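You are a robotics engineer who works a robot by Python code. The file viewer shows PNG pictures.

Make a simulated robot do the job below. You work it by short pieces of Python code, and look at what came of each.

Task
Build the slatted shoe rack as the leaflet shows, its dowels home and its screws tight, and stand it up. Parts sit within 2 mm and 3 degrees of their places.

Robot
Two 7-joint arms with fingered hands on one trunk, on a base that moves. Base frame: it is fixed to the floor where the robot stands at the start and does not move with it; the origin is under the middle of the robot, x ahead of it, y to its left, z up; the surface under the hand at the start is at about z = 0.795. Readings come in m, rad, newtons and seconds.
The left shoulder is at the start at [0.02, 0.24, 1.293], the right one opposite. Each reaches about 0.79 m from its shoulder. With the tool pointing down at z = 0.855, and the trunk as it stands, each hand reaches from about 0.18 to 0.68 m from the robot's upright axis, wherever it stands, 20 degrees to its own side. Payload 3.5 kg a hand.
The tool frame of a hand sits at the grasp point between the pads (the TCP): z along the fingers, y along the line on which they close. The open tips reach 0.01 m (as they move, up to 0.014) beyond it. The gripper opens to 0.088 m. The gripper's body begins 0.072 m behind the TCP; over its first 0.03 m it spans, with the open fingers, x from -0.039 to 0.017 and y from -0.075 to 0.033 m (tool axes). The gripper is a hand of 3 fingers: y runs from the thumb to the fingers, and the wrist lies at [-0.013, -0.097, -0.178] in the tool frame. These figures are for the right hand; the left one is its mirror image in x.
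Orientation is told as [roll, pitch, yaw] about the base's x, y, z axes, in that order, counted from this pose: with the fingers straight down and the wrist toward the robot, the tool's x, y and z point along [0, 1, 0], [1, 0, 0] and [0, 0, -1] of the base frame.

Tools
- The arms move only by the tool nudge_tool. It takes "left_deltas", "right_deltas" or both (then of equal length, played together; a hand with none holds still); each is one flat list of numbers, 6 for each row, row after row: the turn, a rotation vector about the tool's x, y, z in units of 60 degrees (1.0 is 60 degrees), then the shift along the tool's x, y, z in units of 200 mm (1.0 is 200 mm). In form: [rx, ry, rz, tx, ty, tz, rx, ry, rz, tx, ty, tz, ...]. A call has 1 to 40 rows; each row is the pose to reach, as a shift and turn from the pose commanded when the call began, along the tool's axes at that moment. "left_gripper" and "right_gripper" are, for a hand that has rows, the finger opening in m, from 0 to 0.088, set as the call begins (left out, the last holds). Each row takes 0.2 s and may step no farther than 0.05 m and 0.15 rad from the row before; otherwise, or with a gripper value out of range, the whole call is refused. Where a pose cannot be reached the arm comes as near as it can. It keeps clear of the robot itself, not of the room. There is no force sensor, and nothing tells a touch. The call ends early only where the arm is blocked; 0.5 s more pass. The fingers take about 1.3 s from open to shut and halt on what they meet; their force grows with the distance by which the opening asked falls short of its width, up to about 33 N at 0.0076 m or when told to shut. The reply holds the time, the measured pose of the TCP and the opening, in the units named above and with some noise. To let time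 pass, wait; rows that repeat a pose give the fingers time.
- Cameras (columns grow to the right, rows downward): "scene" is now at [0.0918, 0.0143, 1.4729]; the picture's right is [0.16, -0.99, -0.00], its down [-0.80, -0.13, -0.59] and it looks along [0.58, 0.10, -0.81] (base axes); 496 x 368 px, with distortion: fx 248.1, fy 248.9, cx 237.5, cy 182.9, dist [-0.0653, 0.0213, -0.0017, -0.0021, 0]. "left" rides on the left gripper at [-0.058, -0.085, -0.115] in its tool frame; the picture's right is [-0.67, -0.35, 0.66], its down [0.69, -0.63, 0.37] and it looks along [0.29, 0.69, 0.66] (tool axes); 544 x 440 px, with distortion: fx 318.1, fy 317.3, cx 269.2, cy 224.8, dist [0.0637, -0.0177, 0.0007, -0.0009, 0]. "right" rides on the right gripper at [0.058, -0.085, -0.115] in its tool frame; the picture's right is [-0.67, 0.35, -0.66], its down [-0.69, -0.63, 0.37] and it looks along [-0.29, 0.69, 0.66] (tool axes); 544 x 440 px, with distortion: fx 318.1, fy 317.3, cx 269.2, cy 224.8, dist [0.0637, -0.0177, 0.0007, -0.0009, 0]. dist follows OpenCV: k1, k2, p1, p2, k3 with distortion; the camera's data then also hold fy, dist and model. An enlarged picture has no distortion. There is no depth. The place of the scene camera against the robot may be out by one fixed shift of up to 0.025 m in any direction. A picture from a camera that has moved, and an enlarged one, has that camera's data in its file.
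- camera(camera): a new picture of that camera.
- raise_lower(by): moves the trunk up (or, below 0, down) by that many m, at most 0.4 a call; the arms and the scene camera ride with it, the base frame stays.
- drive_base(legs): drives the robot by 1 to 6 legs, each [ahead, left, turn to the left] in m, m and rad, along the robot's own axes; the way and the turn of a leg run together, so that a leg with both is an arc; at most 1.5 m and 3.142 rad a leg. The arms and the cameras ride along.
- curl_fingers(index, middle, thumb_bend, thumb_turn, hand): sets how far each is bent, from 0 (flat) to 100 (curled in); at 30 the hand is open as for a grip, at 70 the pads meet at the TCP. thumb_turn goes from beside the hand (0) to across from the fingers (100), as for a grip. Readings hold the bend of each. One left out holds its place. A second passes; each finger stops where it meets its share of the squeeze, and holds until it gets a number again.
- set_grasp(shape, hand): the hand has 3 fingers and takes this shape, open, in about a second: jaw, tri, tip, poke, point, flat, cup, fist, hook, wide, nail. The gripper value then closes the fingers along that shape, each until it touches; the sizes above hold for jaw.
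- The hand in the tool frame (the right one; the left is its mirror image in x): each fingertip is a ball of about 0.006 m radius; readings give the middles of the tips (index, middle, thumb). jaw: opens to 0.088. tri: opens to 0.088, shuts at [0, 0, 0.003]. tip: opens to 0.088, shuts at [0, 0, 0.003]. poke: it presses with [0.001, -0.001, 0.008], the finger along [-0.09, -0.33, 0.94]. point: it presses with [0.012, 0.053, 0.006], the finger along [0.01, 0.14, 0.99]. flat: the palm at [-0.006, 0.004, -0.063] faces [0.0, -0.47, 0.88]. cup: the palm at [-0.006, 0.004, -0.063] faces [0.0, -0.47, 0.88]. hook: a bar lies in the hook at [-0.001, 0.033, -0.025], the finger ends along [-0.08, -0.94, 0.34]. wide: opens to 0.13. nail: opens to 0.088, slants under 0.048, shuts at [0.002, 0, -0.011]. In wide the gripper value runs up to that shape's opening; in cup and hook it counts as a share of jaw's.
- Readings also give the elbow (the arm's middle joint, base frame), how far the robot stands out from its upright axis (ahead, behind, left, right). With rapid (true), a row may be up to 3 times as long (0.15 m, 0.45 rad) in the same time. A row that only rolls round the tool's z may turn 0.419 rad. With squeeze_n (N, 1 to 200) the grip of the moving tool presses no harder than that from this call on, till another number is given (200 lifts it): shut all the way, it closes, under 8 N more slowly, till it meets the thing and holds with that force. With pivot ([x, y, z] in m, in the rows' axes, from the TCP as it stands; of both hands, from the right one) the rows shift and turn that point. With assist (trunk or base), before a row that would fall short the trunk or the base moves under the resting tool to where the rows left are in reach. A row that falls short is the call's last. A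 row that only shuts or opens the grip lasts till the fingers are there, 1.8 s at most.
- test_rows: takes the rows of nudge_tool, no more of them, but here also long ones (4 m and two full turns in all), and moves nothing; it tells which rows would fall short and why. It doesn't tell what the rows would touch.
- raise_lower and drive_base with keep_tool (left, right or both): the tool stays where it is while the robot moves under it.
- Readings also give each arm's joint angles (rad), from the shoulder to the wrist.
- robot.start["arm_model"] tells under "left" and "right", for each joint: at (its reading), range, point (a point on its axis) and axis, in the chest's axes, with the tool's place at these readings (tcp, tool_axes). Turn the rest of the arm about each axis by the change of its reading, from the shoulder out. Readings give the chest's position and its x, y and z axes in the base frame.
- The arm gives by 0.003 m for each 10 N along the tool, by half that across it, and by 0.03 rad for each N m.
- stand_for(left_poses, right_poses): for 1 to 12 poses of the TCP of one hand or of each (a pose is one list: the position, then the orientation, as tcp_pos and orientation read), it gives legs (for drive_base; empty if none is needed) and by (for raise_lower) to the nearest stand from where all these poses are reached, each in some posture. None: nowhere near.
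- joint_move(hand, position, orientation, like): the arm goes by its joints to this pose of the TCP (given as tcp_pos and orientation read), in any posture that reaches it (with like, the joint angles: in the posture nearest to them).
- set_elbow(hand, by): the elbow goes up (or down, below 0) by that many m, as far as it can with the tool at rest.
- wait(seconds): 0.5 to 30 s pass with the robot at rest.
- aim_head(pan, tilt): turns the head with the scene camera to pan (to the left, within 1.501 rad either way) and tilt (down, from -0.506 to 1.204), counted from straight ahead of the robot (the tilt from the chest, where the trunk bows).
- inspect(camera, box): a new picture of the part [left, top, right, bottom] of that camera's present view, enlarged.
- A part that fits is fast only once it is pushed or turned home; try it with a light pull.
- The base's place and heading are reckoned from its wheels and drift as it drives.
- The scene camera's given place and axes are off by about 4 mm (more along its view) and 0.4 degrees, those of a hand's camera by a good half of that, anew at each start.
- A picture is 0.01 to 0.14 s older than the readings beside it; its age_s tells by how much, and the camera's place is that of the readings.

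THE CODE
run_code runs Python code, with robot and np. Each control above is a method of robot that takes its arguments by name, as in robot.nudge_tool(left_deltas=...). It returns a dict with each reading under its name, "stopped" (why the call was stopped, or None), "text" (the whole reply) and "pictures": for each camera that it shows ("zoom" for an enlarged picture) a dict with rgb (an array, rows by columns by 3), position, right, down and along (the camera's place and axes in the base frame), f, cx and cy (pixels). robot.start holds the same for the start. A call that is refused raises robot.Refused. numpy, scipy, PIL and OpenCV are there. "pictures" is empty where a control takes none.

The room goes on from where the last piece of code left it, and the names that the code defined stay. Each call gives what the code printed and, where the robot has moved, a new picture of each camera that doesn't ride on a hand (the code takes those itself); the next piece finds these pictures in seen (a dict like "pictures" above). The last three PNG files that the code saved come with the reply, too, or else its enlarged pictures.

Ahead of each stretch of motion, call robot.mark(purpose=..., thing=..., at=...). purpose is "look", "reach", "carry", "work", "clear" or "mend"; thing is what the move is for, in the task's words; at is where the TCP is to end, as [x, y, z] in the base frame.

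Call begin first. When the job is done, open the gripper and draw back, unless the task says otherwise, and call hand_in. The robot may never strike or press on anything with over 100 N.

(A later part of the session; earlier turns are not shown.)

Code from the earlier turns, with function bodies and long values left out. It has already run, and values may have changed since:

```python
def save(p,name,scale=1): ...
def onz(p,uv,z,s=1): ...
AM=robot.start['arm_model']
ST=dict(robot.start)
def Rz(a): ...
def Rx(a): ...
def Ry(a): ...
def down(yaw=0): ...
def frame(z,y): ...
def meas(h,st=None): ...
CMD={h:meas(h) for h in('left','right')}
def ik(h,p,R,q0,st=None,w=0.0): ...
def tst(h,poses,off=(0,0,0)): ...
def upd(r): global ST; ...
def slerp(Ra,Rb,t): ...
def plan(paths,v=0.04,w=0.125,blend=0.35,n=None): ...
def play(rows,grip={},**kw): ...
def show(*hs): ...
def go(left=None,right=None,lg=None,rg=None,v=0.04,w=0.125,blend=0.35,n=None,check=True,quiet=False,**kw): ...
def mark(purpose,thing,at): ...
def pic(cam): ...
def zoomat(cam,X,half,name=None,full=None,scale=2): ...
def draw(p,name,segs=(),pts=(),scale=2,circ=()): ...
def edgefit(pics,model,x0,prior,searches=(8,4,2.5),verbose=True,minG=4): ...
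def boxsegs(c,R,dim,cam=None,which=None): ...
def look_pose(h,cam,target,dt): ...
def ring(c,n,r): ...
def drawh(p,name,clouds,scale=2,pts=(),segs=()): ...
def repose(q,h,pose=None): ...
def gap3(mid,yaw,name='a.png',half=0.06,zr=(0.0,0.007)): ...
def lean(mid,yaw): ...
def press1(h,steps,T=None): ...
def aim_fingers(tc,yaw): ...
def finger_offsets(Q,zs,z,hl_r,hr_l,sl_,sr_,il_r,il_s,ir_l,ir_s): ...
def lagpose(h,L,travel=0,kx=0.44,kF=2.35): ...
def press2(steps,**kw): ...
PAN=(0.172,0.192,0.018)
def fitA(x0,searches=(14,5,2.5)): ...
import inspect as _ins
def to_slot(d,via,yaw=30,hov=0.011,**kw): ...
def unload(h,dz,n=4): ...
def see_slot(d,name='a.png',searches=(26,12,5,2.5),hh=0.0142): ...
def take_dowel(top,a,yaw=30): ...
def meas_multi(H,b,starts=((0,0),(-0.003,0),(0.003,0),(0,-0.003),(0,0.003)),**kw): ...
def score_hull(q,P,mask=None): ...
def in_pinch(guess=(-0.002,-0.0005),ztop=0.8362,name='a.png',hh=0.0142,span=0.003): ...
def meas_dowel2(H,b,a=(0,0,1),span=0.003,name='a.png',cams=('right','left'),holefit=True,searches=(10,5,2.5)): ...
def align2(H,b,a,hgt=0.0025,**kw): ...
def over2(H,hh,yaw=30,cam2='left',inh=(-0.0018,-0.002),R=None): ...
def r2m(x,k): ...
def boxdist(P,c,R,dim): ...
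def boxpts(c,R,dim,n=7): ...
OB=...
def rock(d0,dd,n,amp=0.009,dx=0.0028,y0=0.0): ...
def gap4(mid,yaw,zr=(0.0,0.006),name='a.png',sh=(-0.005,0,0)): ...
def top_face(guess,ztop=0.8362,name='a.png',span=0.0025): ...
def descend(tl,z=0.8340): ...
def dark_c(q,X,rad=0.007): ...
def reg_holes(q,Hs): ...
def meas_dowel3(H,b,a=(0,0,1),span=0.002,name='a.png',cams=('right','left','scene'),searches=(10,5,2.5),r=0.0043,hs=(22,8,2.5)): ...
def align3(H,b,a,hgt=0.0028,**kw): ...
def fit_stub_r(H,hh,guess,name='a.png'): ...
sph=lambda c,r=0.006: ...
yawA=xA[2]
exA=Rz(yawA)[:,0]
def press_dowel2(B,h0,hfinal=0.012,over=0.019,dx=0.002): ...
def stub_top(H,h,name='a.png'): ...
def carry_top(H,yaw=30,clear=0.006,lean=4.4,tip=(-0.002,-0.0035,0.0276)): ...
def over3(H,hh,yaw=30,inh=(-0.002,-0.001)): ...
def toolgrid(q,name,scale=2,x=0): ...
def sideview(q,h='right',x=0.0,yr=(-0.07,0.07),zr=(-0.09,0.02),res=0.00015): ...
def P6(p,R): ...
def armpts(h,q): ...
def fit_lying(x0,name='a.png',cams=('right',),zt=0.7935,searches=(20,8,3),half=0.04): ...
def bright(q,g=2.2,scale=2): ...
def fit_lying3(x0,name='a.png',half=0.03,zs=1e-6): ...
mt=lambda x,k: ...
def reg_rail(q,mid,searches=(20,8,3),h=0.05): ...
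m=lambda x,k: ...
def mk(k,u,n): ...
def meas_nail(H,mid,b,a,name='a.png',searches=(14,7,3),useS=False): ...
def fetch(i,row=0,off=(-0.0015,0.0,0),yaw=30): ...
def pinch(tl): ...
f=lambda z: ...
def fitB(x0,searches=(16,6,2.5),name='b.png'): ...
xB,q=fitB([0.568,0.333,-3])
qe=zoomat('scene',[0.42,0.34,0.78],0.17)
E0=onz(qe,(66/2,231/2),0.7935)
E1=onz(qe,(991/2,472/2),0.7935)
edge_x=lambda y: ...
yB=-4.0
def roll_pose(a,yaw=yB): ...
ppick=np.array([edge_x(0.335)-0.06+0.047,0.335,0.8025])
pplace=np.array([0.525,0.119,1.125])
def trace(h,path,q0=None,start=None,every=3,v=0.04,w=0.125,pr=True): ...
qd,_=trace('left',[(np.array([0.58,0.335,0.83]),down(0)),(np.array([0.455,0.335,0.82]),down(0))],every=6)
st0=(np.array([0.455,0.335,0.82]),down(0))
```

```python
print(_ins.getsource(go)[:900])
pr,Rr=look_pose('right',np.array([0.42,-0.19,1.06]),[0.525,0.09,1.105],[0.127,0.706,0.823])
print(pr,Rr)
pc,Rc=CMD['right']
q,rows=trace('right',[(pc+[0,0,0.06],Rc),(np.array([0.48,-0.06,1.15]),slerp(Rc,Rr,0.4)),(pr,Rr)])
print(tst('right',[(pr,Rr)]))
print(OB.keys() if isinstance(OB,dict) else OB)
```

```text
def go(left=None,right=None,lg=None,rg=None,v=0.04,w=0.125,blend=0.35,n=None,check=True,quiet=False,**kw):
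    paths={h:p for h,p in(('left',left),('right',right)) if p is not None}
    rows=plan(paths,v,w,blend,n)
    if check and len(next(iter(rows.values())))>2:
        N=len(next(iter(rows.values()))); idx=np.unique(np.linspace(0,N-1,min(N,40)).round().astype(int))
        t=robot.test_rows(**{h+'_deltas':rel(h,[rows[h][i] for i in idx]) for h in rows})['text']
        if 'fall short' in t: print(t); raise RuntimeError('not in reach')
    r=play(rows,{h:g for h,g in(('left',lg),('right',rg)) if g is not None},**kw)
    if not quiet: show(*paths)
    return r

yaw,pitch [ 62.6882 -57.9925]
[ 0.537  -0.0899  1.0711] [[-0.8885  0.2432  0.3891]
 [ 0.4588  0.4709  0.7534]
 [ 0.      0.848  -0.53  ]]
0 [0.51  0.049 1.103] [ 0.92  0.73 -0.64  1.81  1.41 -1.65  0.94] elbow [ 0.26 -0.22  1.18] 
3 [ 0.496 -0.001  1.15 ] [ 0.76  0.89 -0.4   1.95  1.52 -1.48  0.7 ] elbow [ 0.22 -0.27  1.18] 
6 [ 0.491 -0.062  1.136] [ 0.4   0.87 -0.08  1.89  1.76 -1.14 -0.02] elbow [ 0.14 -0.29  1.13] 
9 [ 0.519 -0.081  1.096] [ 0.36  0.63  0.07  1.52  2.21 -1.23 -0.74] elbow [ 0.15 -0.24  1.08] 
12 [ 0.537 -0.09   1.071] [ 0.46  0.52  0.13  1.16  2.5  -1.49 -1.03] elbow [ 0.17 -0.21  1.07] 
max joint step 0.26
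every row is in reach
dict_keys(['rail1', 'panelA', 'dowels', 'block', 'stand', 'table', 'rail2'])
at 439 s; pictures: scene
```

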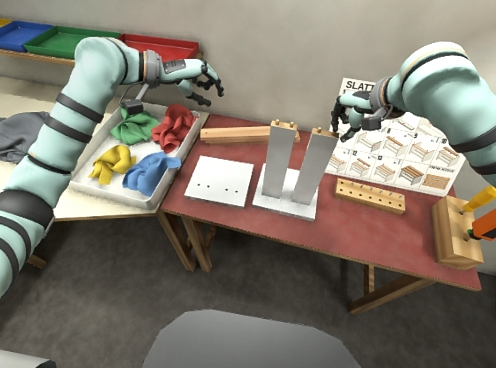

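```python
pc,Rc=CMD['right']
mark('clear','dowel',pr)
rows=[(pc+[0,0,z]-exA*0.002*min(1,z/0.02),Rc) for z in (0.006,0.013,0.02,0.03)]
keep=CMD['right']; CMD['right']=rows[-1]
rest=plan({'right':[(pc+[0,0,0.062],Rc),(np.array([0.48,-0.06,1.15]),slerp(Rc,Rr,0.4)),(pr,Rr)]})['right']; CMD['right']=keep
play({'right':rows+rest}); show('right')
p=pic('right'); save(p,'a.png',2)
xB,qB=fitB(xB); print(xB)
```

```text
right pos [ 0.5385 -0.09    1.0718] err mm [ 1.5 -0.1  0.7] rot err deg [ 0.39 -0.34 -0.14] w 0.022 t 442.3
0/0:n24 -0.0 0/1:n24 -0.0 0/2:n24 +0.1 0/3:n24 -0.2
[ 0.5683  0.3348 -2.8982]
at 442 s; pictures: scene, a.png, b.png
```

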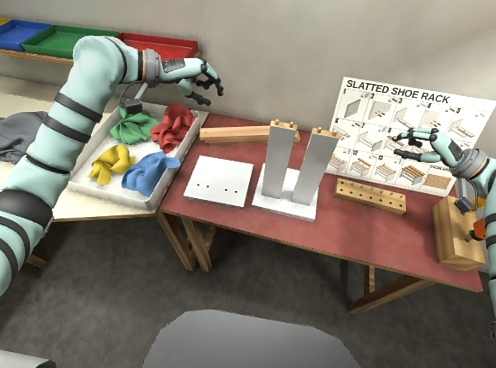

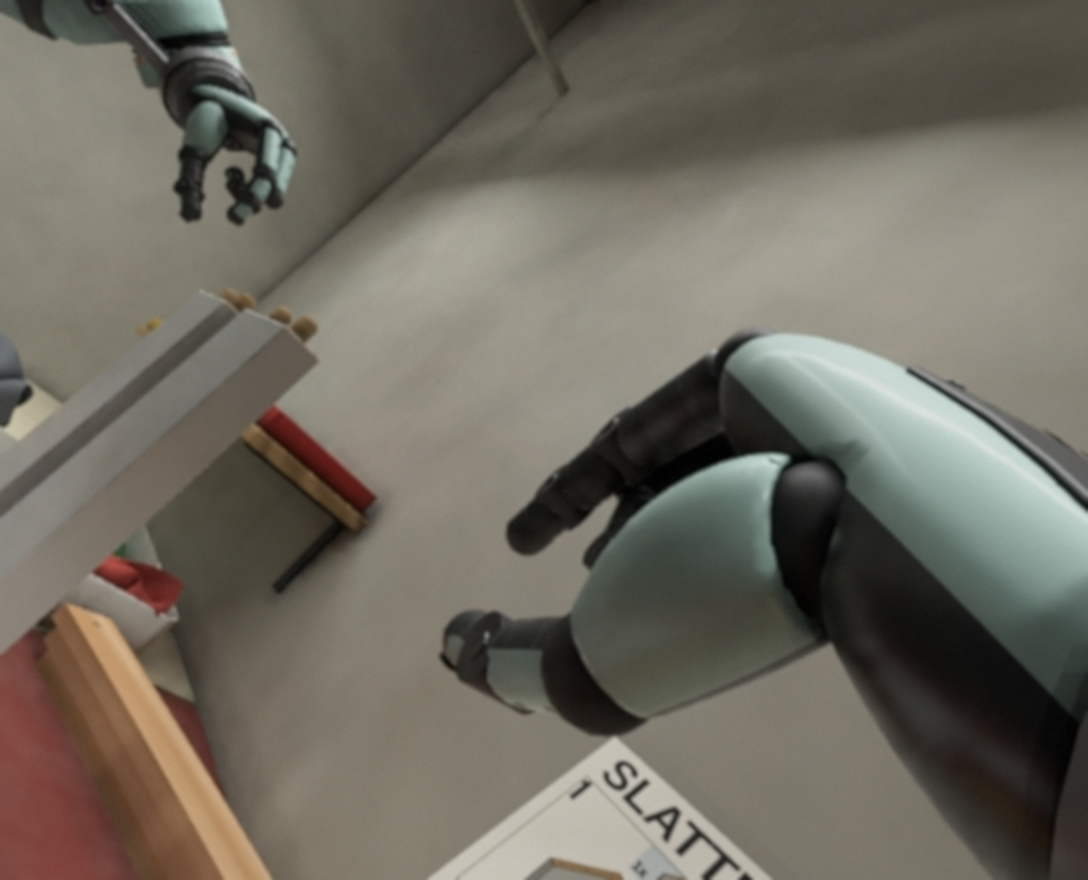

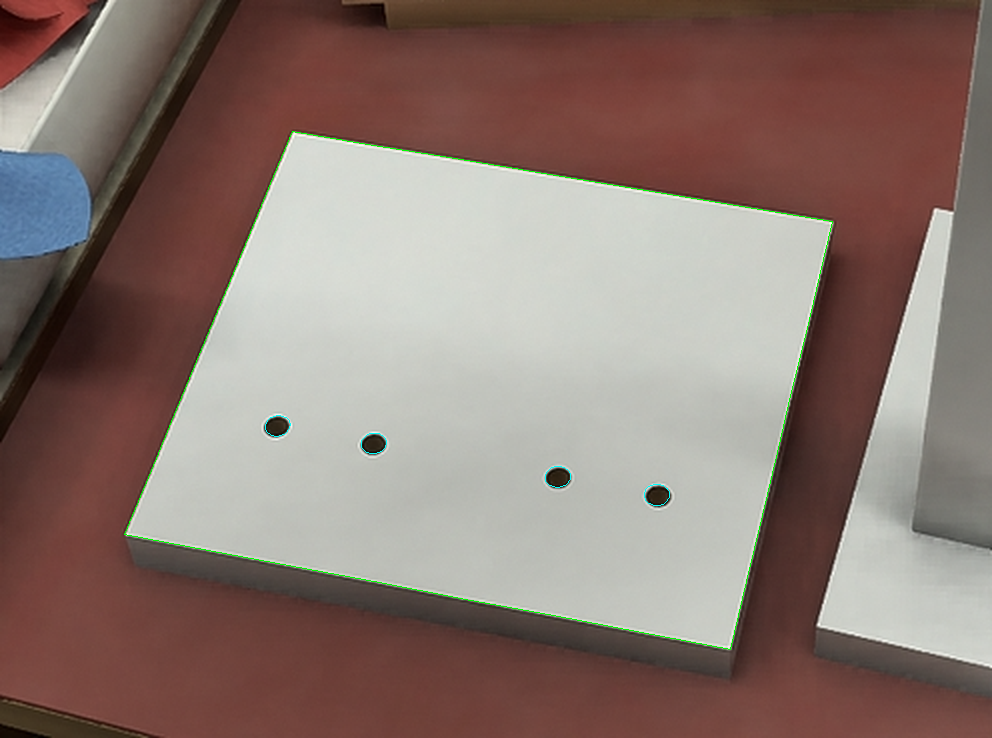

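```python
yB=xB[2]; exB=Rz(yB)@np.array([1,0,0.]); eyB=Rz(yB)@np.array([0,1,0.])
cB=np.r_[xB[:2],0.8115]
Rd=down(yB)
p0=cB+exB*0.018+[0,0,0.009]
pl,Rl=CMD['left']
path1=[(p0+[-0.01,0,0.10],Rd),(p0+[0,0,0.012],Rd)]
q,rows=trace('left',path1)
print(tst('left',path1))
p1=p0-np.array([0.126,0,0])
q,rows=trace('left',[(p1,Rd)],q,rows[-1])
pp=np.array([0.407,0.335,0.8025])
path2=[(np.array([0.42,0.335,0.87]),Ry(-10)@Rz(-10)@down(0)),(np.array([0.35,0.34,0.87]),Ry(-50)@Rz(-90)@down(0)),(pp-[0.07,0,0],roll_pose(0,yB)),(pp,roll_pose(0,yB))]
q0p,rows=trace('left',path2,q,rows[-1])
for sg in (1,-1):
    print('roll',sg)
    path3=[(np.array([0.39,0.35,0.92]),roll_pose(0,yB)),(np.array([0.39,0.35,1.03]),roll_pose(sg*70,yB)),(np.array([0.42,0.3,1.15]),roll_pose(sg*150,yB)),(pplace+[0,0,0.015],roll_pose(sg*180,yawA))]
    trace('left',path3,q0p,rows[-1])
```

```text
0 [0.533 0.319 1.14 ] [ 0.63  0.66 -0.18  1.65  1.87 -1.28 -0.26] elbow [0.22 0.57 1.12] 
3 [0.545 0.323 1.078] [ 0.58  0.64 -0.28  1.7   1.46 -1.18  0.06] elbow [0.2  0.56 1.1 ] 
6 [0.559 0.328 1.009] [ 0.57  0.55 -0.37  1.64  1.05 -1.23  0.47] elbow [0.2  0.54 1.08] 
9 [0.573 0.333 0.938] [ 0.6   0.39 -0.42  1.44  0.74 -1.35  0.79] elbow [0.22 0.49 1.07] 
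12 [0.585 0.334 0.843] [ 0.65  0.29 -0.51  1.05  0.54 -1.05  0.78] elbow [0.23 0.46 1.07] 
13 [0.586 0.334 0.832] [ 0.66  0.28 -0.52  1.    0.53 -1.    0.77] elbow [0.23 0.45 1.07] 
max joint step 0.15
every row is in reach
0 [0.571 0.334 0.831] [ 0.6   0.3  -0.51  1.09  0.51 -1.04  0.8 ] elbow [0.21 0.46 1.06] 
3 [0.472 0.334 0.822] [ 0.29  0.36 -0.52  1.54  0.43 -1.21  0.93] elbow [0.13 0.49 1.02] 
4 [0.46  0.334 0.82 ] [ 0.25  0.36 -0.52  1.59  0.41 -1.22  0.94] elbow [0.12 0.49 1.02] 
max joint step 0.19
0 [0.452 0.334 0.83 ] [ 0.22  0.39 -0.53  1.66  0.4  -1.22  0.94] elbow [0.11 0.5  1.02] 
3 [0.412 0.336 0.87 ] [ 0.08  0.56 -0.61  1.95  0.27 -1.07  0.82] elbow [0.06 0.55 1.03] 
6 [0.396 0.337 0.87 ] [ 0.09  0.71 -0.74  1.99  0.14 -0.85  0.62] elbow [0.06 0.59 1.05] 
9 [0.379 0.338 0.87 ] [ 0.11  0.86 -0.87  2.01 -0.01 -0.64  0.43] elbow [0.06 0.62 1.08] 
12 [0.363 0.339 0.868] [ 0.18  0.96 -1.01  2.03 -0.14 -0.51  0.24] elbow [0.08 0.64 1.1 ] 
15 [0.352 0.339 0.861] [ 0.3   1.02 -1.19  2.04 -0.19 -0.55  0.04] elbow [0.1  0.64 1.12] 
18 [0.346 0.338 0.849] [ 0.41  0.99 -1.37  2.04 -0.16 -0.74 -0.17] elbow [0.13 0.64 1.12] 
21 [0.343 0.337 0.834] [ 0.46  0.9  -1.49  1.99 -0.12 -1.01 -0.36] elbow [0.14 0.62 1.11] 
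24 [0.34  0.336 0.82 ] [ 0.48  0.8  -1.58  1.9  -0.13 -1.24 -0.55] elbow [0.15 0.59 1.09] 
27 [0.341 0.335 0.805] [ 0.48  0.7  -1.66  1.77 -0.16 -1.43 -0.71] elbow [0.15 0.57 1.07] 
30 [0.407 0.335 0.802] [ 0.6   0.65 -1.65  1.61 -0.1  -1.3  -0.78] elbow [0.19 0.55 1.08] 
max joint step 0.13
roll 1
0 [0.405 0.337 0.816] [ 0.61  0.68 -1.64  1.68 -0.08 -1.33 -0.79] elbow [0.19 0.56 1.09] 
3 [0.391 0.349 0.92 ] [ 0.64  0.87 -1.55  2.11  0.18 -1.64 -0.94] elbow [0.19 0.6  1.13] 
6 [0.39  0.35  0.962] [ 0.63  0.79 -1.47  2.17  0.42 -2.12 -1.12] elbow [0.19 0.58 1.11] 
9 [0.39  0.35  0.996] [ 0.57  0.69 -1.38  2.16  0.55 -2.54 -1.28] elbow [0.18 0.56 1.09] 
12 [0.393 0.346 1.03 ] [ 0.51  0.61 -1.31  2.12  0.55 -2.86 -1.48] elbow [0.17 0.54 1.07] 
15 [0.398 0.336 1.063] [ 0.5   0.57 -1.28  2.08  0.27 -2.86 -1.93] elbow [0.17 0.53 1.06] 
18 [0.406 0.323 1.096] [ 0.58  0.58 -1.35  2.05  0.11 -2.86 -2.29] elbow [0.19 0.53 1.07] 
21 [0.416 0.306 1.127] [ 0.75  0.64 -1.48  2.06  0.04 -2.86 -2.61] elbow [0.23 0.54 1.11] 
24 [0.448 0.252 1.146] [ 1.03  0.58 -1.68  1.94  0.13 -2.84 -2.85] elbow [0.29 0.5  1.16] 
27 [0.507 0.149 1.142] [ 1.36  0.3  -1.92  1.57  0.31 -2.65 -3.  ] elbow [0.33 0.4  1.22] 
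29 [0.525 0.119 1.14 ] [ 1.47  0.18 -2.03  1.44  0.42 -2.57 -3.  ] elbow [0.33 0.36 1.24] 
max joint step 0.17
roll -1
0 [0.405 0.337 0.816] [ 0.61  0.68 -1.64  1.68 -0.08 -1.33 -0.79] elbow [0.19 0.56 1.09] 
3 [0.391 0.349 0.92 ] [ 0.64  0.93 -1.56  2.13  0.08 -1.46 -0.85] elbow [0.18 0.61 1.14] 
6 [0.39  0.35  0.962] [ 0.63  1.1  -1.49  2.26 -0.1  -1.14 -0.63] elbow [0.16 0.65 1.17] 
9 [0.39  0.35  0.996] [ 0.53  1.22 -1.35  2.3  -0.39 -0.82 -0.31] elbow [0.13 0.67 1.19] 
12 [0.393 0.346 1.03 ] [ 0.33  1.24 -1.09  2.29 -0.79 -0.58  0.15] elbow [0.1  0.68 1.18] 
15 [0.398 0.336 1.063] [ 0.11  1.12 -0.81  2.26 -1.25 -0.43  0.71] elbow [0.06 0.67 1.14] 
18 [0.406 0.323 1.096] [ 0.06  0.98 -0.71  2.23 -1.56 -0.49  1.26] elbow [0.05 0.64 1.11] 
21 [0.416 0.306 1.127] [ 0.08  0.82 -0.7   2.21 -1.6  -0.63  1.57] elbow [0.06 0.61 1.07] 
24 [0.448 0.252 1.146] [ 0.19  0.5  -0.74  2.06 -1.59 -0.75  1.75] elbow [0.09 0.53 1.03] 
27 [0.507 0.149 1.142] [ 0.4   0.11 -0.79  1.61 -1.67 -0.96  2.09] elbow [0.15 0.41 1.02] 
29 [0.525 0.119 1.14 ] [ 0.48 -0.   -0.78  1.43 -1.69 -1.04  2.23] elbow [0.17 0.37 1.03] 
max joint step 0.2
at 442 s; pictures: scene
```

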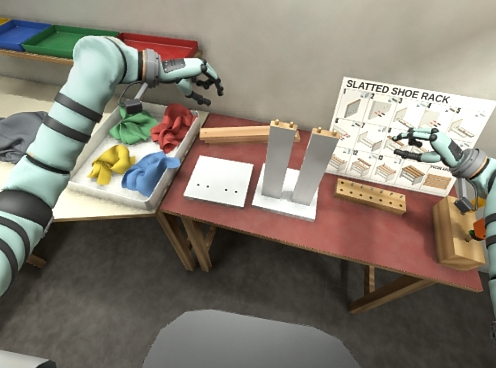

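```python
Rd=down(-45)
p0=cB+exB*0.011+[0,0,0.009]
path1=[(p0+[-0.01,0,0.10],Rd),(p0+[0,0,0.008],Rd)]
print(tst('left',path1+[(p0-[0,0,0.008],Rd)]))
q,rows=trace('left',path1)
mark('reach','second side panel',p0)
upd(robot.set_grasp(shape='jaw',hand='left'))
go(left=path1,lg=0.06)
print(ST['left_fingertips'])
qq=zoomat('scene',p0,0.12,'a.png'); save(pic('left'),'b.png',2)
```

```text
every row is in reach
0 [0.534 0.319 1.134] [ 0.64  0.66 -0.19  1.63  1.88 -1.3  -0.28] elbow [0.22 0.56 1.12] 
3 [0.552 0.327 1.025] [ 0.64  0.61 -0.34  1.5   1.58 -1.27 -0.18] elbow [0.22 0.55 1.11] 
6 [0.571 0.334 0.903] [ 0.7   0.46 -0.48  1.13  1.31 -1.17 -0.17] elbow [0.24 0.5  1.1 ] 
9 [0.579 0.334 0.828] [ 0.75  0.33 -0.47  0.75  1.32 -0.95 -0.51] elbow [0.25 0.46 1.09] 
max joint step 0.17
left pos [0.5791 0.3335 0.8291] err mm [-0.2 -0.7  0.6] rot err deg [-0.2  -0.04  0.31] w 0.062 t 445.9
[[-0.0059, 0.0361, 0.0042], [0.009, 0.0358, 0.0033], [0.0002, -0.0373, 0.0029]]
at 446 s; pictures: scene, a.png, b.png
```

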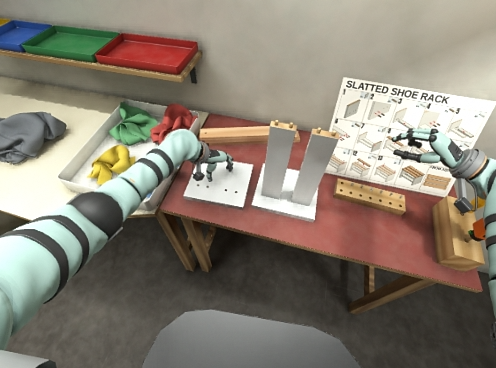

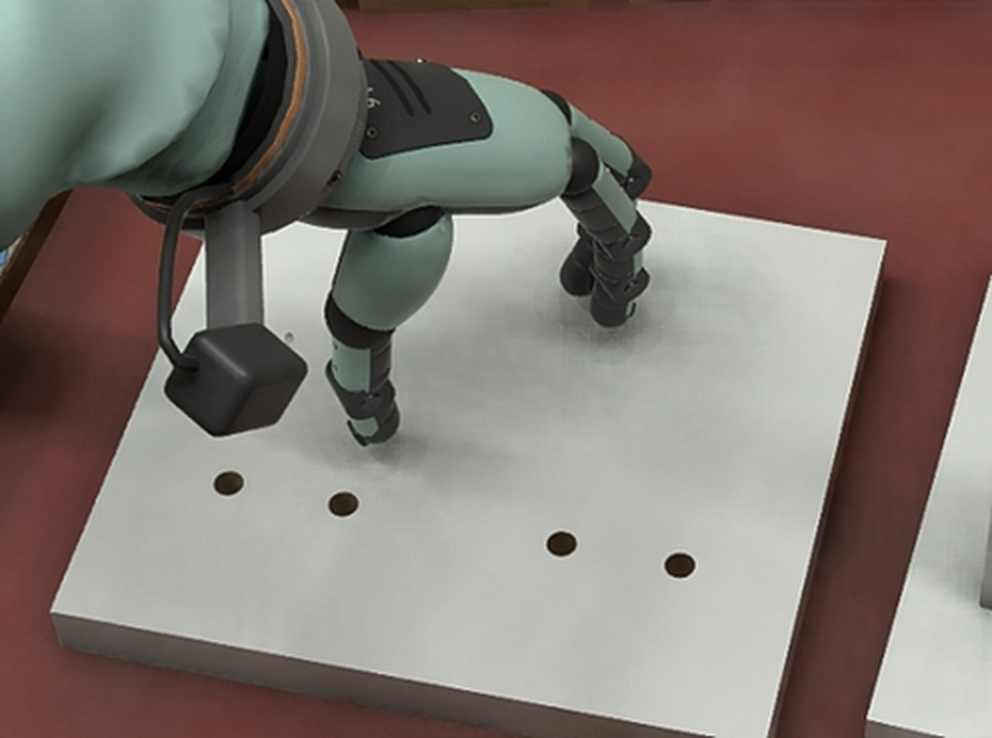

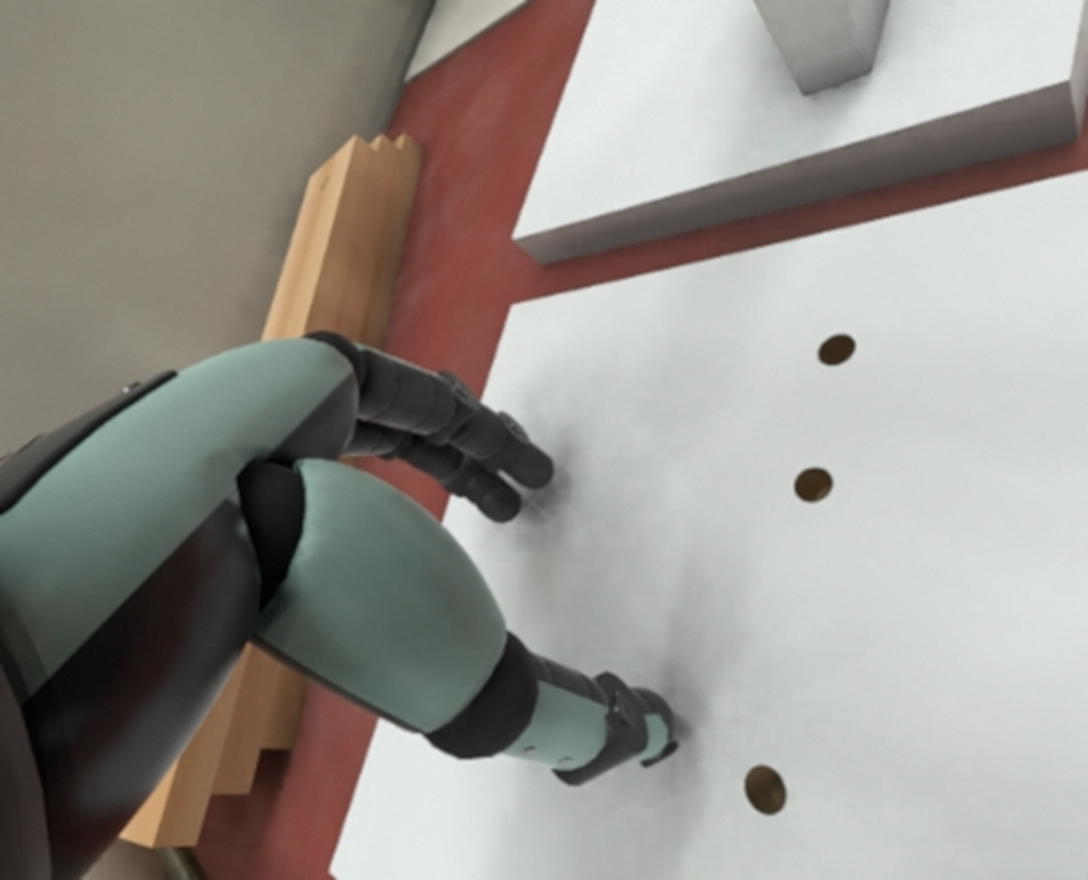

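```python
pz=p0-[0,0,0.0058]
mark('carry','second side panel',pz-[0.126,0,0])
rows=[(p0+[0,0,0.002],Rd),(p0-[0,0,0.003],Rd),(pz,Rd)]+[(pz-[d,0,0],Rd) for d in (0.004,0.014,0.028,0.042,0.05)]
play({'left':rows}); show('left'); print(ST['left_fingertips'])
xB2,qB=fitB(xB-[0.048,0,0]); print(xB2)
```

```text
left pos [0.5303 0.3356 0.8215] err mm [1.  1.4 6.8] rot err deg [-0.69 -0.85  0.25] w 0.0528 t 447.9
[[-0.0036, 0.035, 0.0027], [0.009, 0.0358, 0.0033], [0.0032, -0.0296, 0.0019]]
0/0:n23 -0.1 0/1:n21 +0.1 0/3:n7 -0.0
[ 0.5225  0.3334 -0.7318]
at 448 s; pictures: scene, b.png
```

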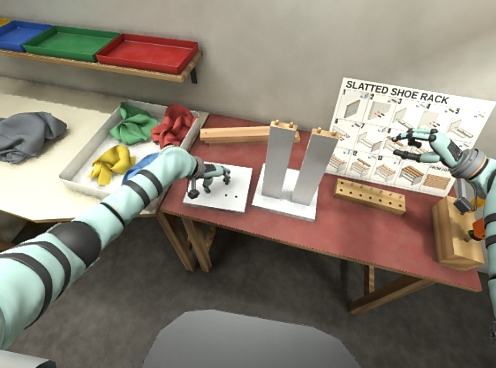

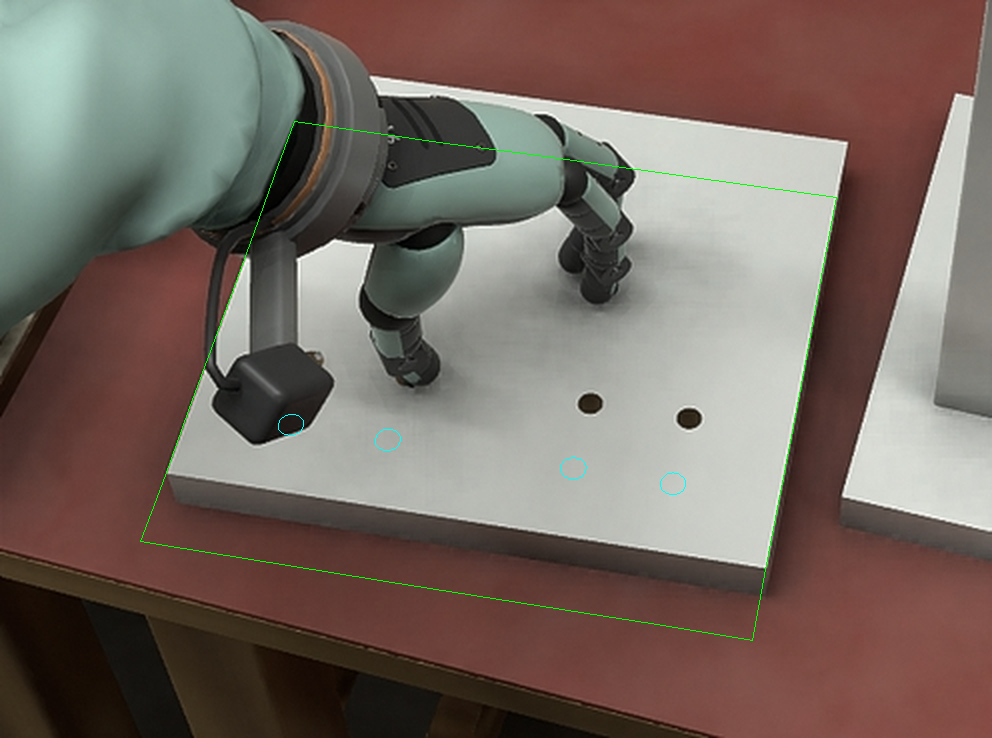

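```python
xB2,qB=fitB(np.array([0.546,0.3335,-0.7])); print(xB2)
p,R=meas('left'); T=[p+R@np.array(t) for t in ST['left_fingertips']]
print([np.round(Rz(-xB2[2])@(t-np.r_[xB2[:2],0.8115]),4) for t in T])
save(pic('left'),'a.png',2)
```

```text
0/0:n24 -0.0 0/1:n24 +0.1 0/2:n24 +0.1 0/3:n23 -0.1
[ 0.5478  0.3331 -0.7699]
[array([ 0.0052, -0.0247,  0.008 ]), array([ 0.0145, -0.0162,  0.0074]), array([-0.0366,  0.0251,  0.0075])]
at 448 s; pictures: b.png, a.png
```

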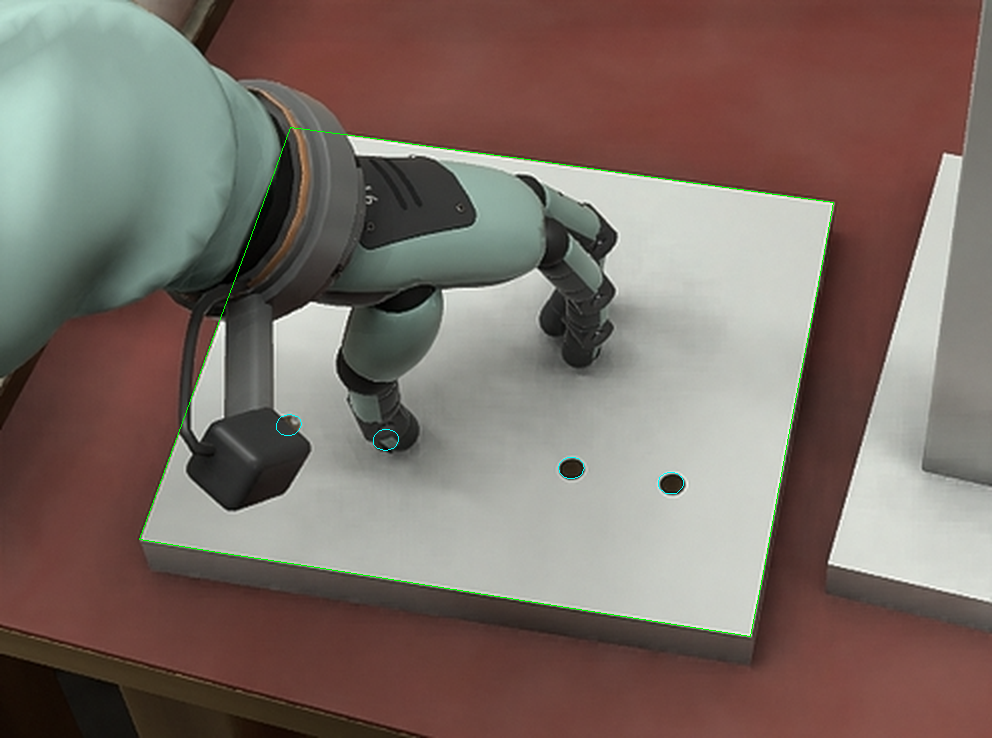

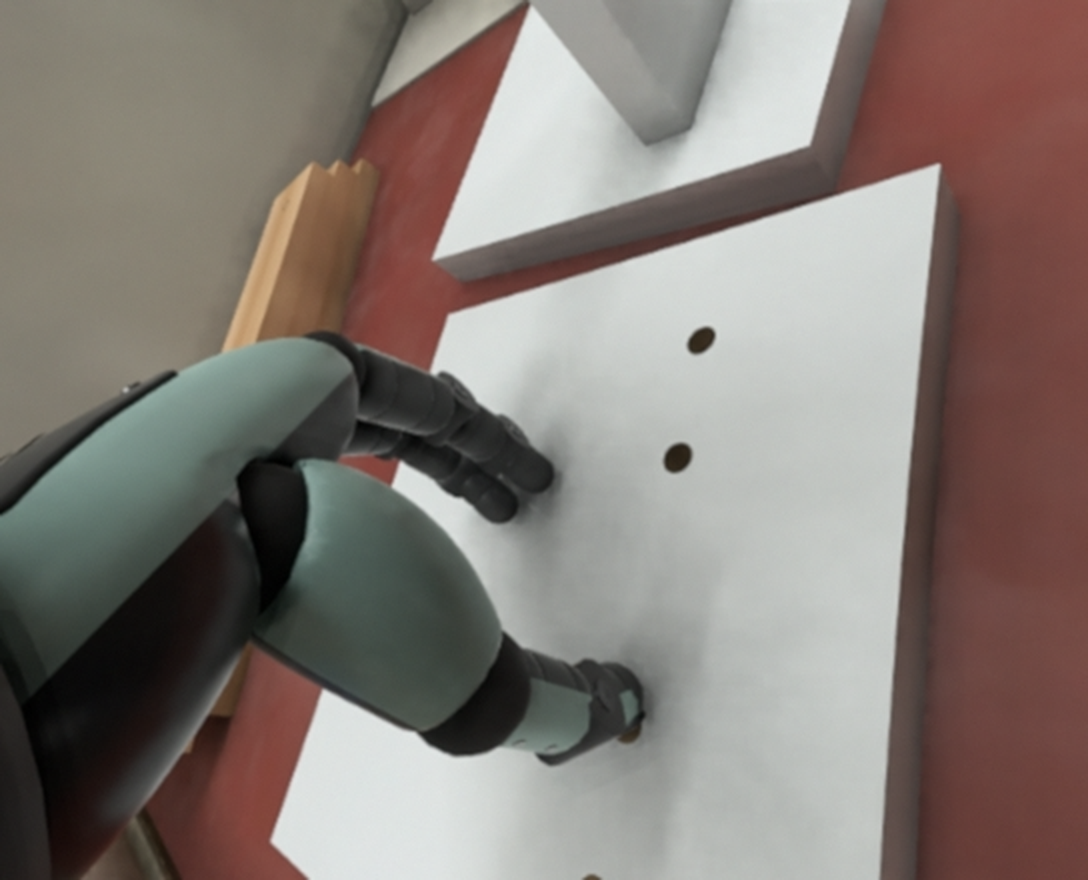

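```python
pc,Rc=CMD['left']
rows=[(pc-[d,-0.12*d,0],Rc) for d in (0.005,0.017,0.032,0.047,0.057,0.06)]
play({'left':rows}); show('left'); print(ST['left_fingertips'])
xB3,qB=fitB(xB2-[0.06,-0.007,0]); print(xB3)
p,R=meas('left'); T=[p+R@np.array(t) for t in ST['left_fingertips']]
print([np.round(Rz(-xB3[2])@(t-np.r_[xB3[:2],0.8115]),4) for t in T])
```

```text
left pos [0.4709 0.3398 0.8215] err mm [ 1.6 -1.6  6.8] rot err deg [-0.48 -0.89  0.31] w 0.0569 t 449.4
[[-0.0036, 0.035, 0.0027], [0.0104, 0.0358, 0.0022], [0.0012, -0.0313, 0.0036]]
0/0:n24 -0.0 0/1:n22 -0.0 0/2:n24 +0.0 0/3:n24 +0.0
[0.4869 0.3384 3.3127]
[array([ 0.0048, -0.0261,  0.0079]), array([ 0.0158, -0.0173,  0.0085]), array([-0.0359,  0.0263,  0.0059])]
at 449 s; pictures: scene, b.png
```

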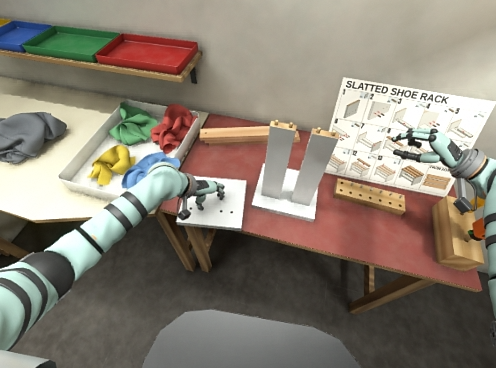

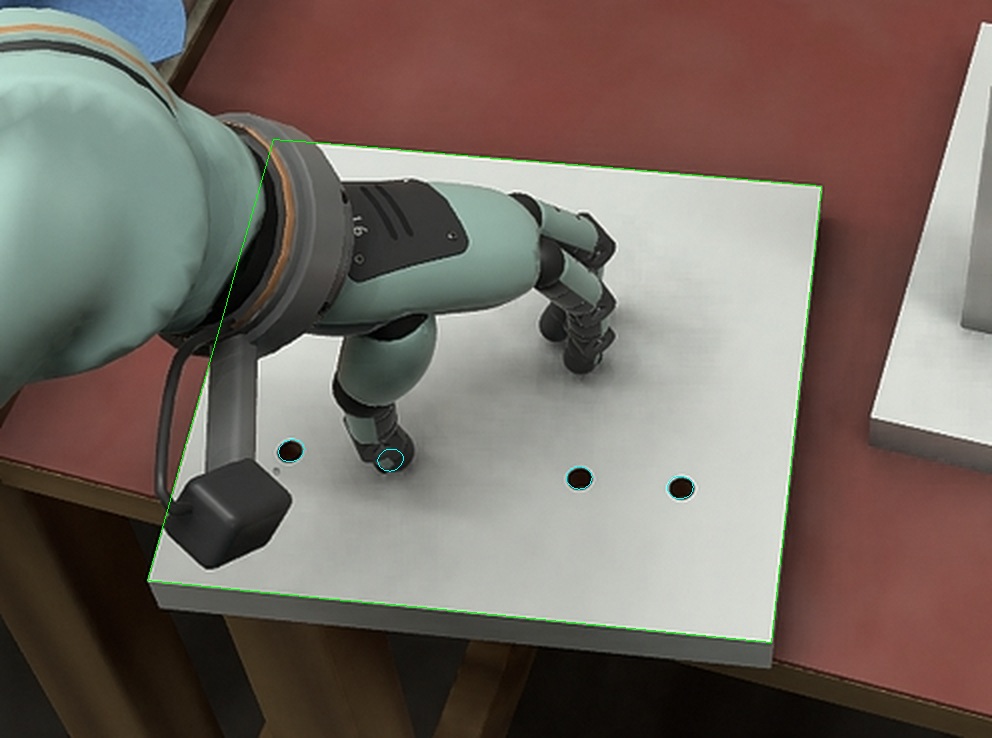

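```python
pc,Rc=CMD['left']
th=pc+Rc@np.array([0.001,-0.031,0.003])
rows=[]
for d in (0.005,0.016,0.029,0.039,0.043):
    Q=Rz(-3.5*d/0.043); rows.append((th+Q@(pc-th)-[d,-0.05*d,0],Q@Rc))
play({'left':rows}); show('left'); print(ST['left_fingertips'])
xB4,qB=fitB(xB3-[0.043,-0.002,0]); print(xB4)
ys=np.array([0.15,0.5]); E=[np.array([edge_x(y),y,0.7945]) for y in ys]
draw(qB,'a.png',segs=[tuple(E)])
print(edge_x(xB4[1]),xB4[0]-edge_x(xB4[1]))
```

```text
left pos [0.4272 0.339  0.8224] err mm [ 2.4 -3.3  7.7] rot err deg [-0.53 -0.78  0.55] w 0.0577 t 450.7
[[-0.0036, 0.035, 0.0027], [0.0094, 0.0348, 0.0023], [0.0012, -0.0313, 0.0036]]
0/0:n24 -0.1 0/1:n19 +0.3 0/2:n23 -0.0 0/3:n24 -0.0
[0.4421 0.3378 0.4001]
0.42045863686658885 0.021619888508875862
at 451 s; pictures: scene, b.png, a.png
```

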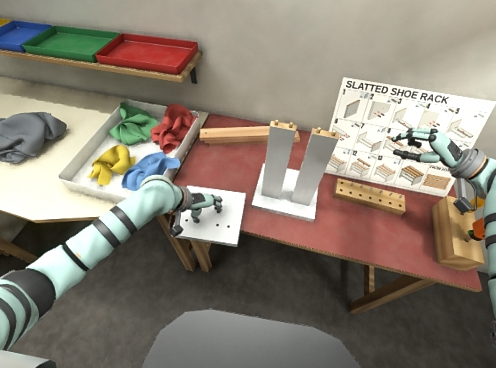

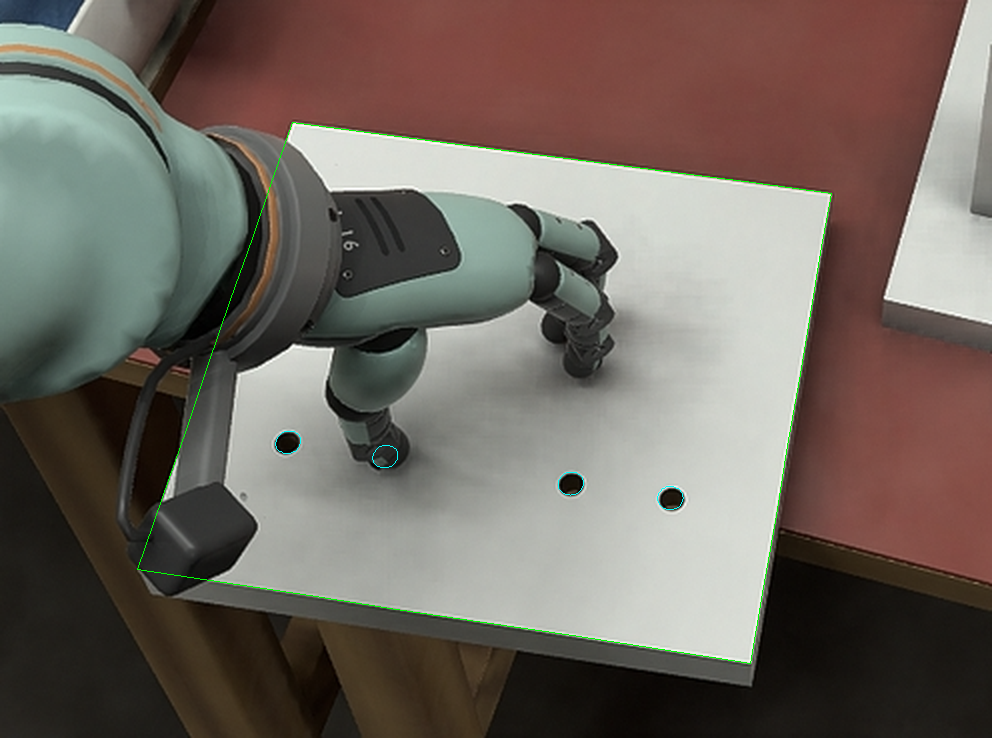

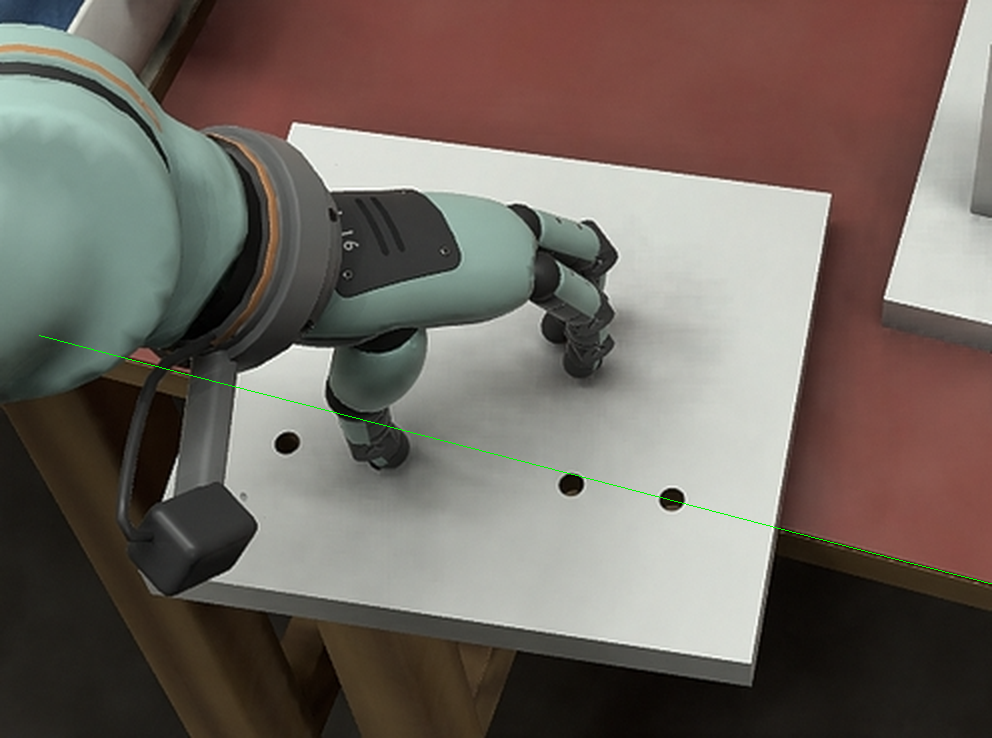

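```python
yB=xB4[2]; exB=Rz(yB)@np.array([1,0,0.]); eyB=Rz(yB)@np.array([0,1,0.]); cB=np.r_[xB4[:2],0.8025]
ppick=cB-exB*(0.086-0.046)
pc,Rc=CMD['left']
R0p=roll_pose(0,yB)
path2=[(pc+[0.002,-0.002,0.02],Rc),(pc+[-0.005,0,0.055],Ry(-8)@Rc),(np.array([0.335,0.34,0.868]),Ry(-50)@Rz(-95)@down(0)),(ppick-exB*0.078,R0p)]
q0p,rows=trace('left',path2)
def handpts(h,w=0.06):
    s=1 if h=='right' else -1; a=w/2+0.006
    L=[(0.005,a,0.003),(-0.009,a,0.003),(0,-a,0.003),(0.005,a+0.008,-0.03),(-0.015,a+0.008,-0.03),(0,-a-0.005,-0.03),(0,0.045,-0.07),(0,-0.045,-0.07),(0.058,-0.085,-0.115)]
    return np.array([(s*x,y,z) for x,y,z in L])
HP=handpts('left')
print([int(1000*(boxdist(p+HP@R.T,cB,Rz(yB),PAN).min()-0.006)) for p,R in rows])
print(tst('left',path2+[(ppick,R0p)]))
```

```text
0 [0.426 0.341 0.828] [ 0.27  0.57 -0.53  1.58  1.14 -1.06 -0.13] elbow [0.12 0.55 1.05] 
3 [0.405 0.342 0.869] [ 0.13  0.65 -0.51  1.87  0.96 -0.95 -0.23] elbow [0.07 0.57 1.05] 
6 [0.376 0.341 0.869] [ 0.03  0.73 -0.59  1.97  0.82 -0.75 -0.55] elbow [0.04 0.59 1.06] 
9 [0.349 0.34  0.866] [-0.03  0.82 -0.68  2.03  0.66 -0.57 -0.84] elbow [0.02 0.61 1.07] 
12 [0.335 0.34  0.857] [-0.06  0.81 -0.75  2.05  0.45 -0.61 -1.02] elbow [0.01 0.61 1.07] 
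15 [0.331 0.339 0.842] [-0.08  0.73 -0.81  2.03  0.21 -0.8  -1.13] elbow [0.01 0.59 1.05] 
18 [0.328 0.338 0.827] [-0.09  0.64 -0.88  1.96 -0.06 -0.93 -1.23] elbow [0.   0.57 1.04] 
21 [0.326 0.337 0.812] [-0.09  0.57 -0.96  1.84 -0.35 -1.03 -1.3 ] elbow [-0.    0.55  1.03] 
24 [0.324 0.337 0.802] [-0.07  0.54 -1.02  1.74 -0.52 -1.08 -1.32] elbow [0.   0.54 1.02] 
max joint step 0.12
[7, 29, 45, 45, 44, 45, 45, 46, 45, 42, 39, 36, 32, 29, 26, 22, 20, 21, 22, 22, 24, 27, 30, 32, 33]
every row is in reach
at 451 s; pictures: scene
```

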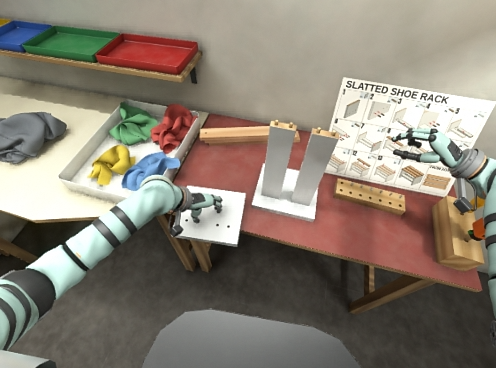

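```python
mark('reach','second side panel',ppick)
first=[(pc+[0.001,-0.002,0.005],Rc),(pc+[0.002,-0.002,0.011],Rc)]
keep=CMD['left']; CMD['left']=first[-1]
rest=plan({'left':path2[:-1]+[(ppick-exB*0.072,R0p)]})['left']; CMD['left']=keep
play({'left':first+rest}); show('left'); print(ST['left_joint angles'],ST['left_fingertips'])
xB5,qB=fitB(xB4); print(xB5)
pL=pic('left'); save(pL,'a.png',2)
```

```text
left pos [0.3293 0.3363 0.8031] err mm [-0.8 -0.7  0.6] rot err deg [ 0.17 -0.14 -0.15] w 0.0598 t 456.5
[-0.054, 0.539, -1.03, 1.737, -0.499, -1.096, -1.316] [[-0.0048, 0.0362, 0.0035], [0.0101, 0.0358, 0.0028], [-0.0003, -0.0367, 0.003]]
0/0:n24 +0.0 0/1:n24 +0.0 0/2:n24 +0.0 0/3:n24 +0.0
[0.4398 0.3377 0.8678]
at 456 s; pictures: scene, b.png, a.png
```

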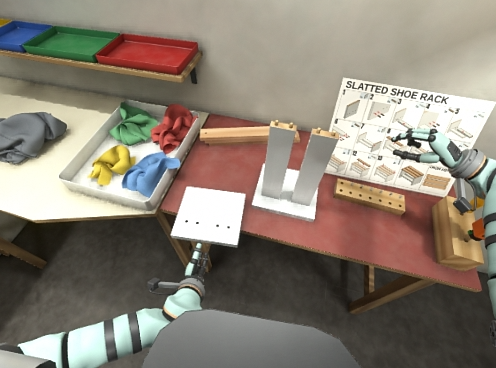

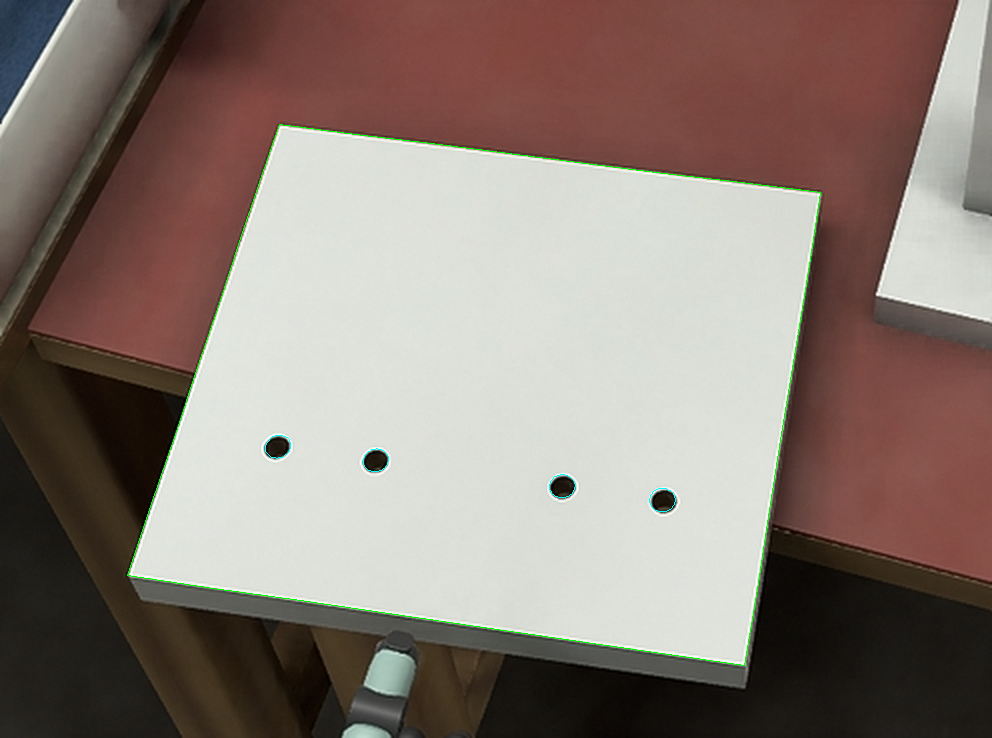

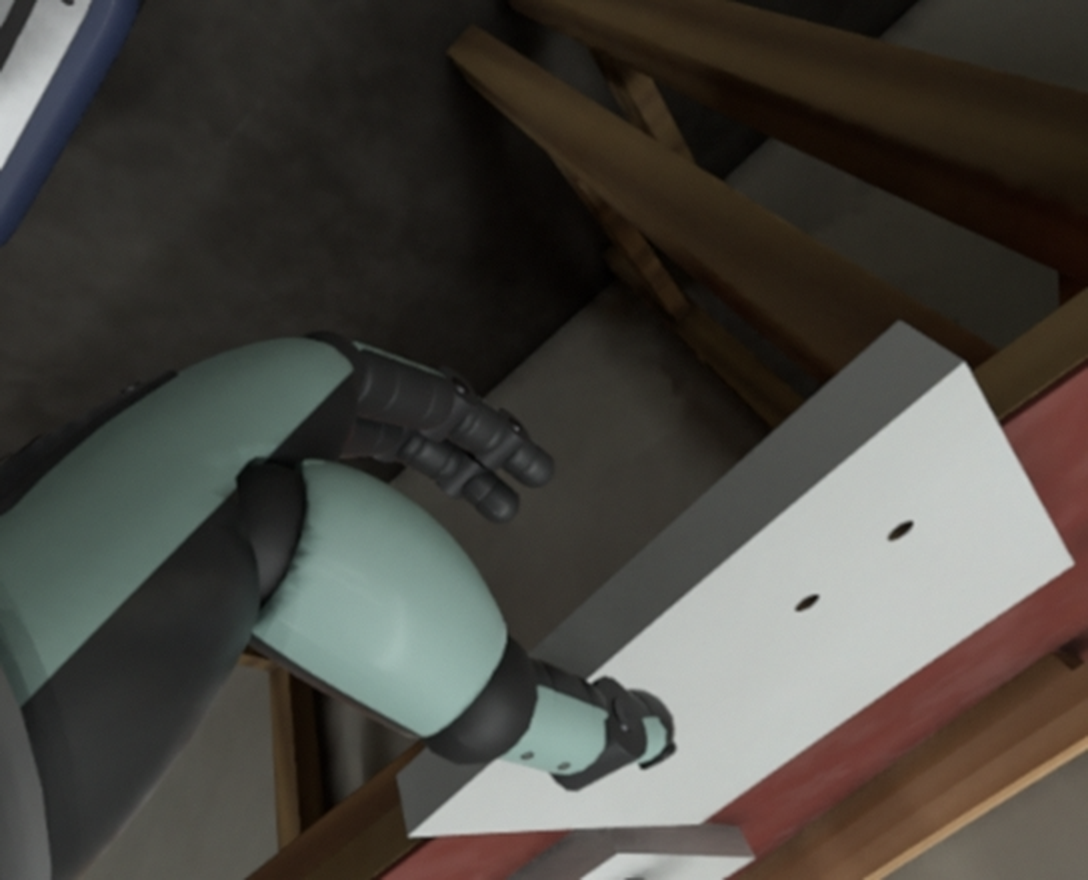

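```python
qL=repose(pL,'left')
def mB(x,k,q=None):
    return boxsegs(np.array(x[:3]),Rz(x[3]),PAN,cam=qL['position'])
x0=np.r_[xB5[:2],0.8025,xB5[2]]
xl=edgefit([qL],mB,x0,[.005,.005,.005,1],searches=(12,6,3,2))
print(xl,(xl-x0))
Hh=[xl[:3]+Rz(xl[3])@np.array([-0.0362,y,0.009]) for y in(0.0622,0.0302,-0.0302,-0.0622)]
drawh(qL,'a.png',[ring(h,[0,0,1],0.004) for h in Hh],segs=mB(xl,0)+[tuple(E)])
```

```text
0/0:n24 -0.1 0/2:n22 -0.5 0/3:n22 +0.2 0/4:n24 +0.9 0/5:n24 -0.0 0/6:n16 +0.0
[0.4395 0.3369 0.8032 0.943 ] [-0.0002 -0.0008  0.0007  0.0752]
at 456 s; pictures: a.png
```

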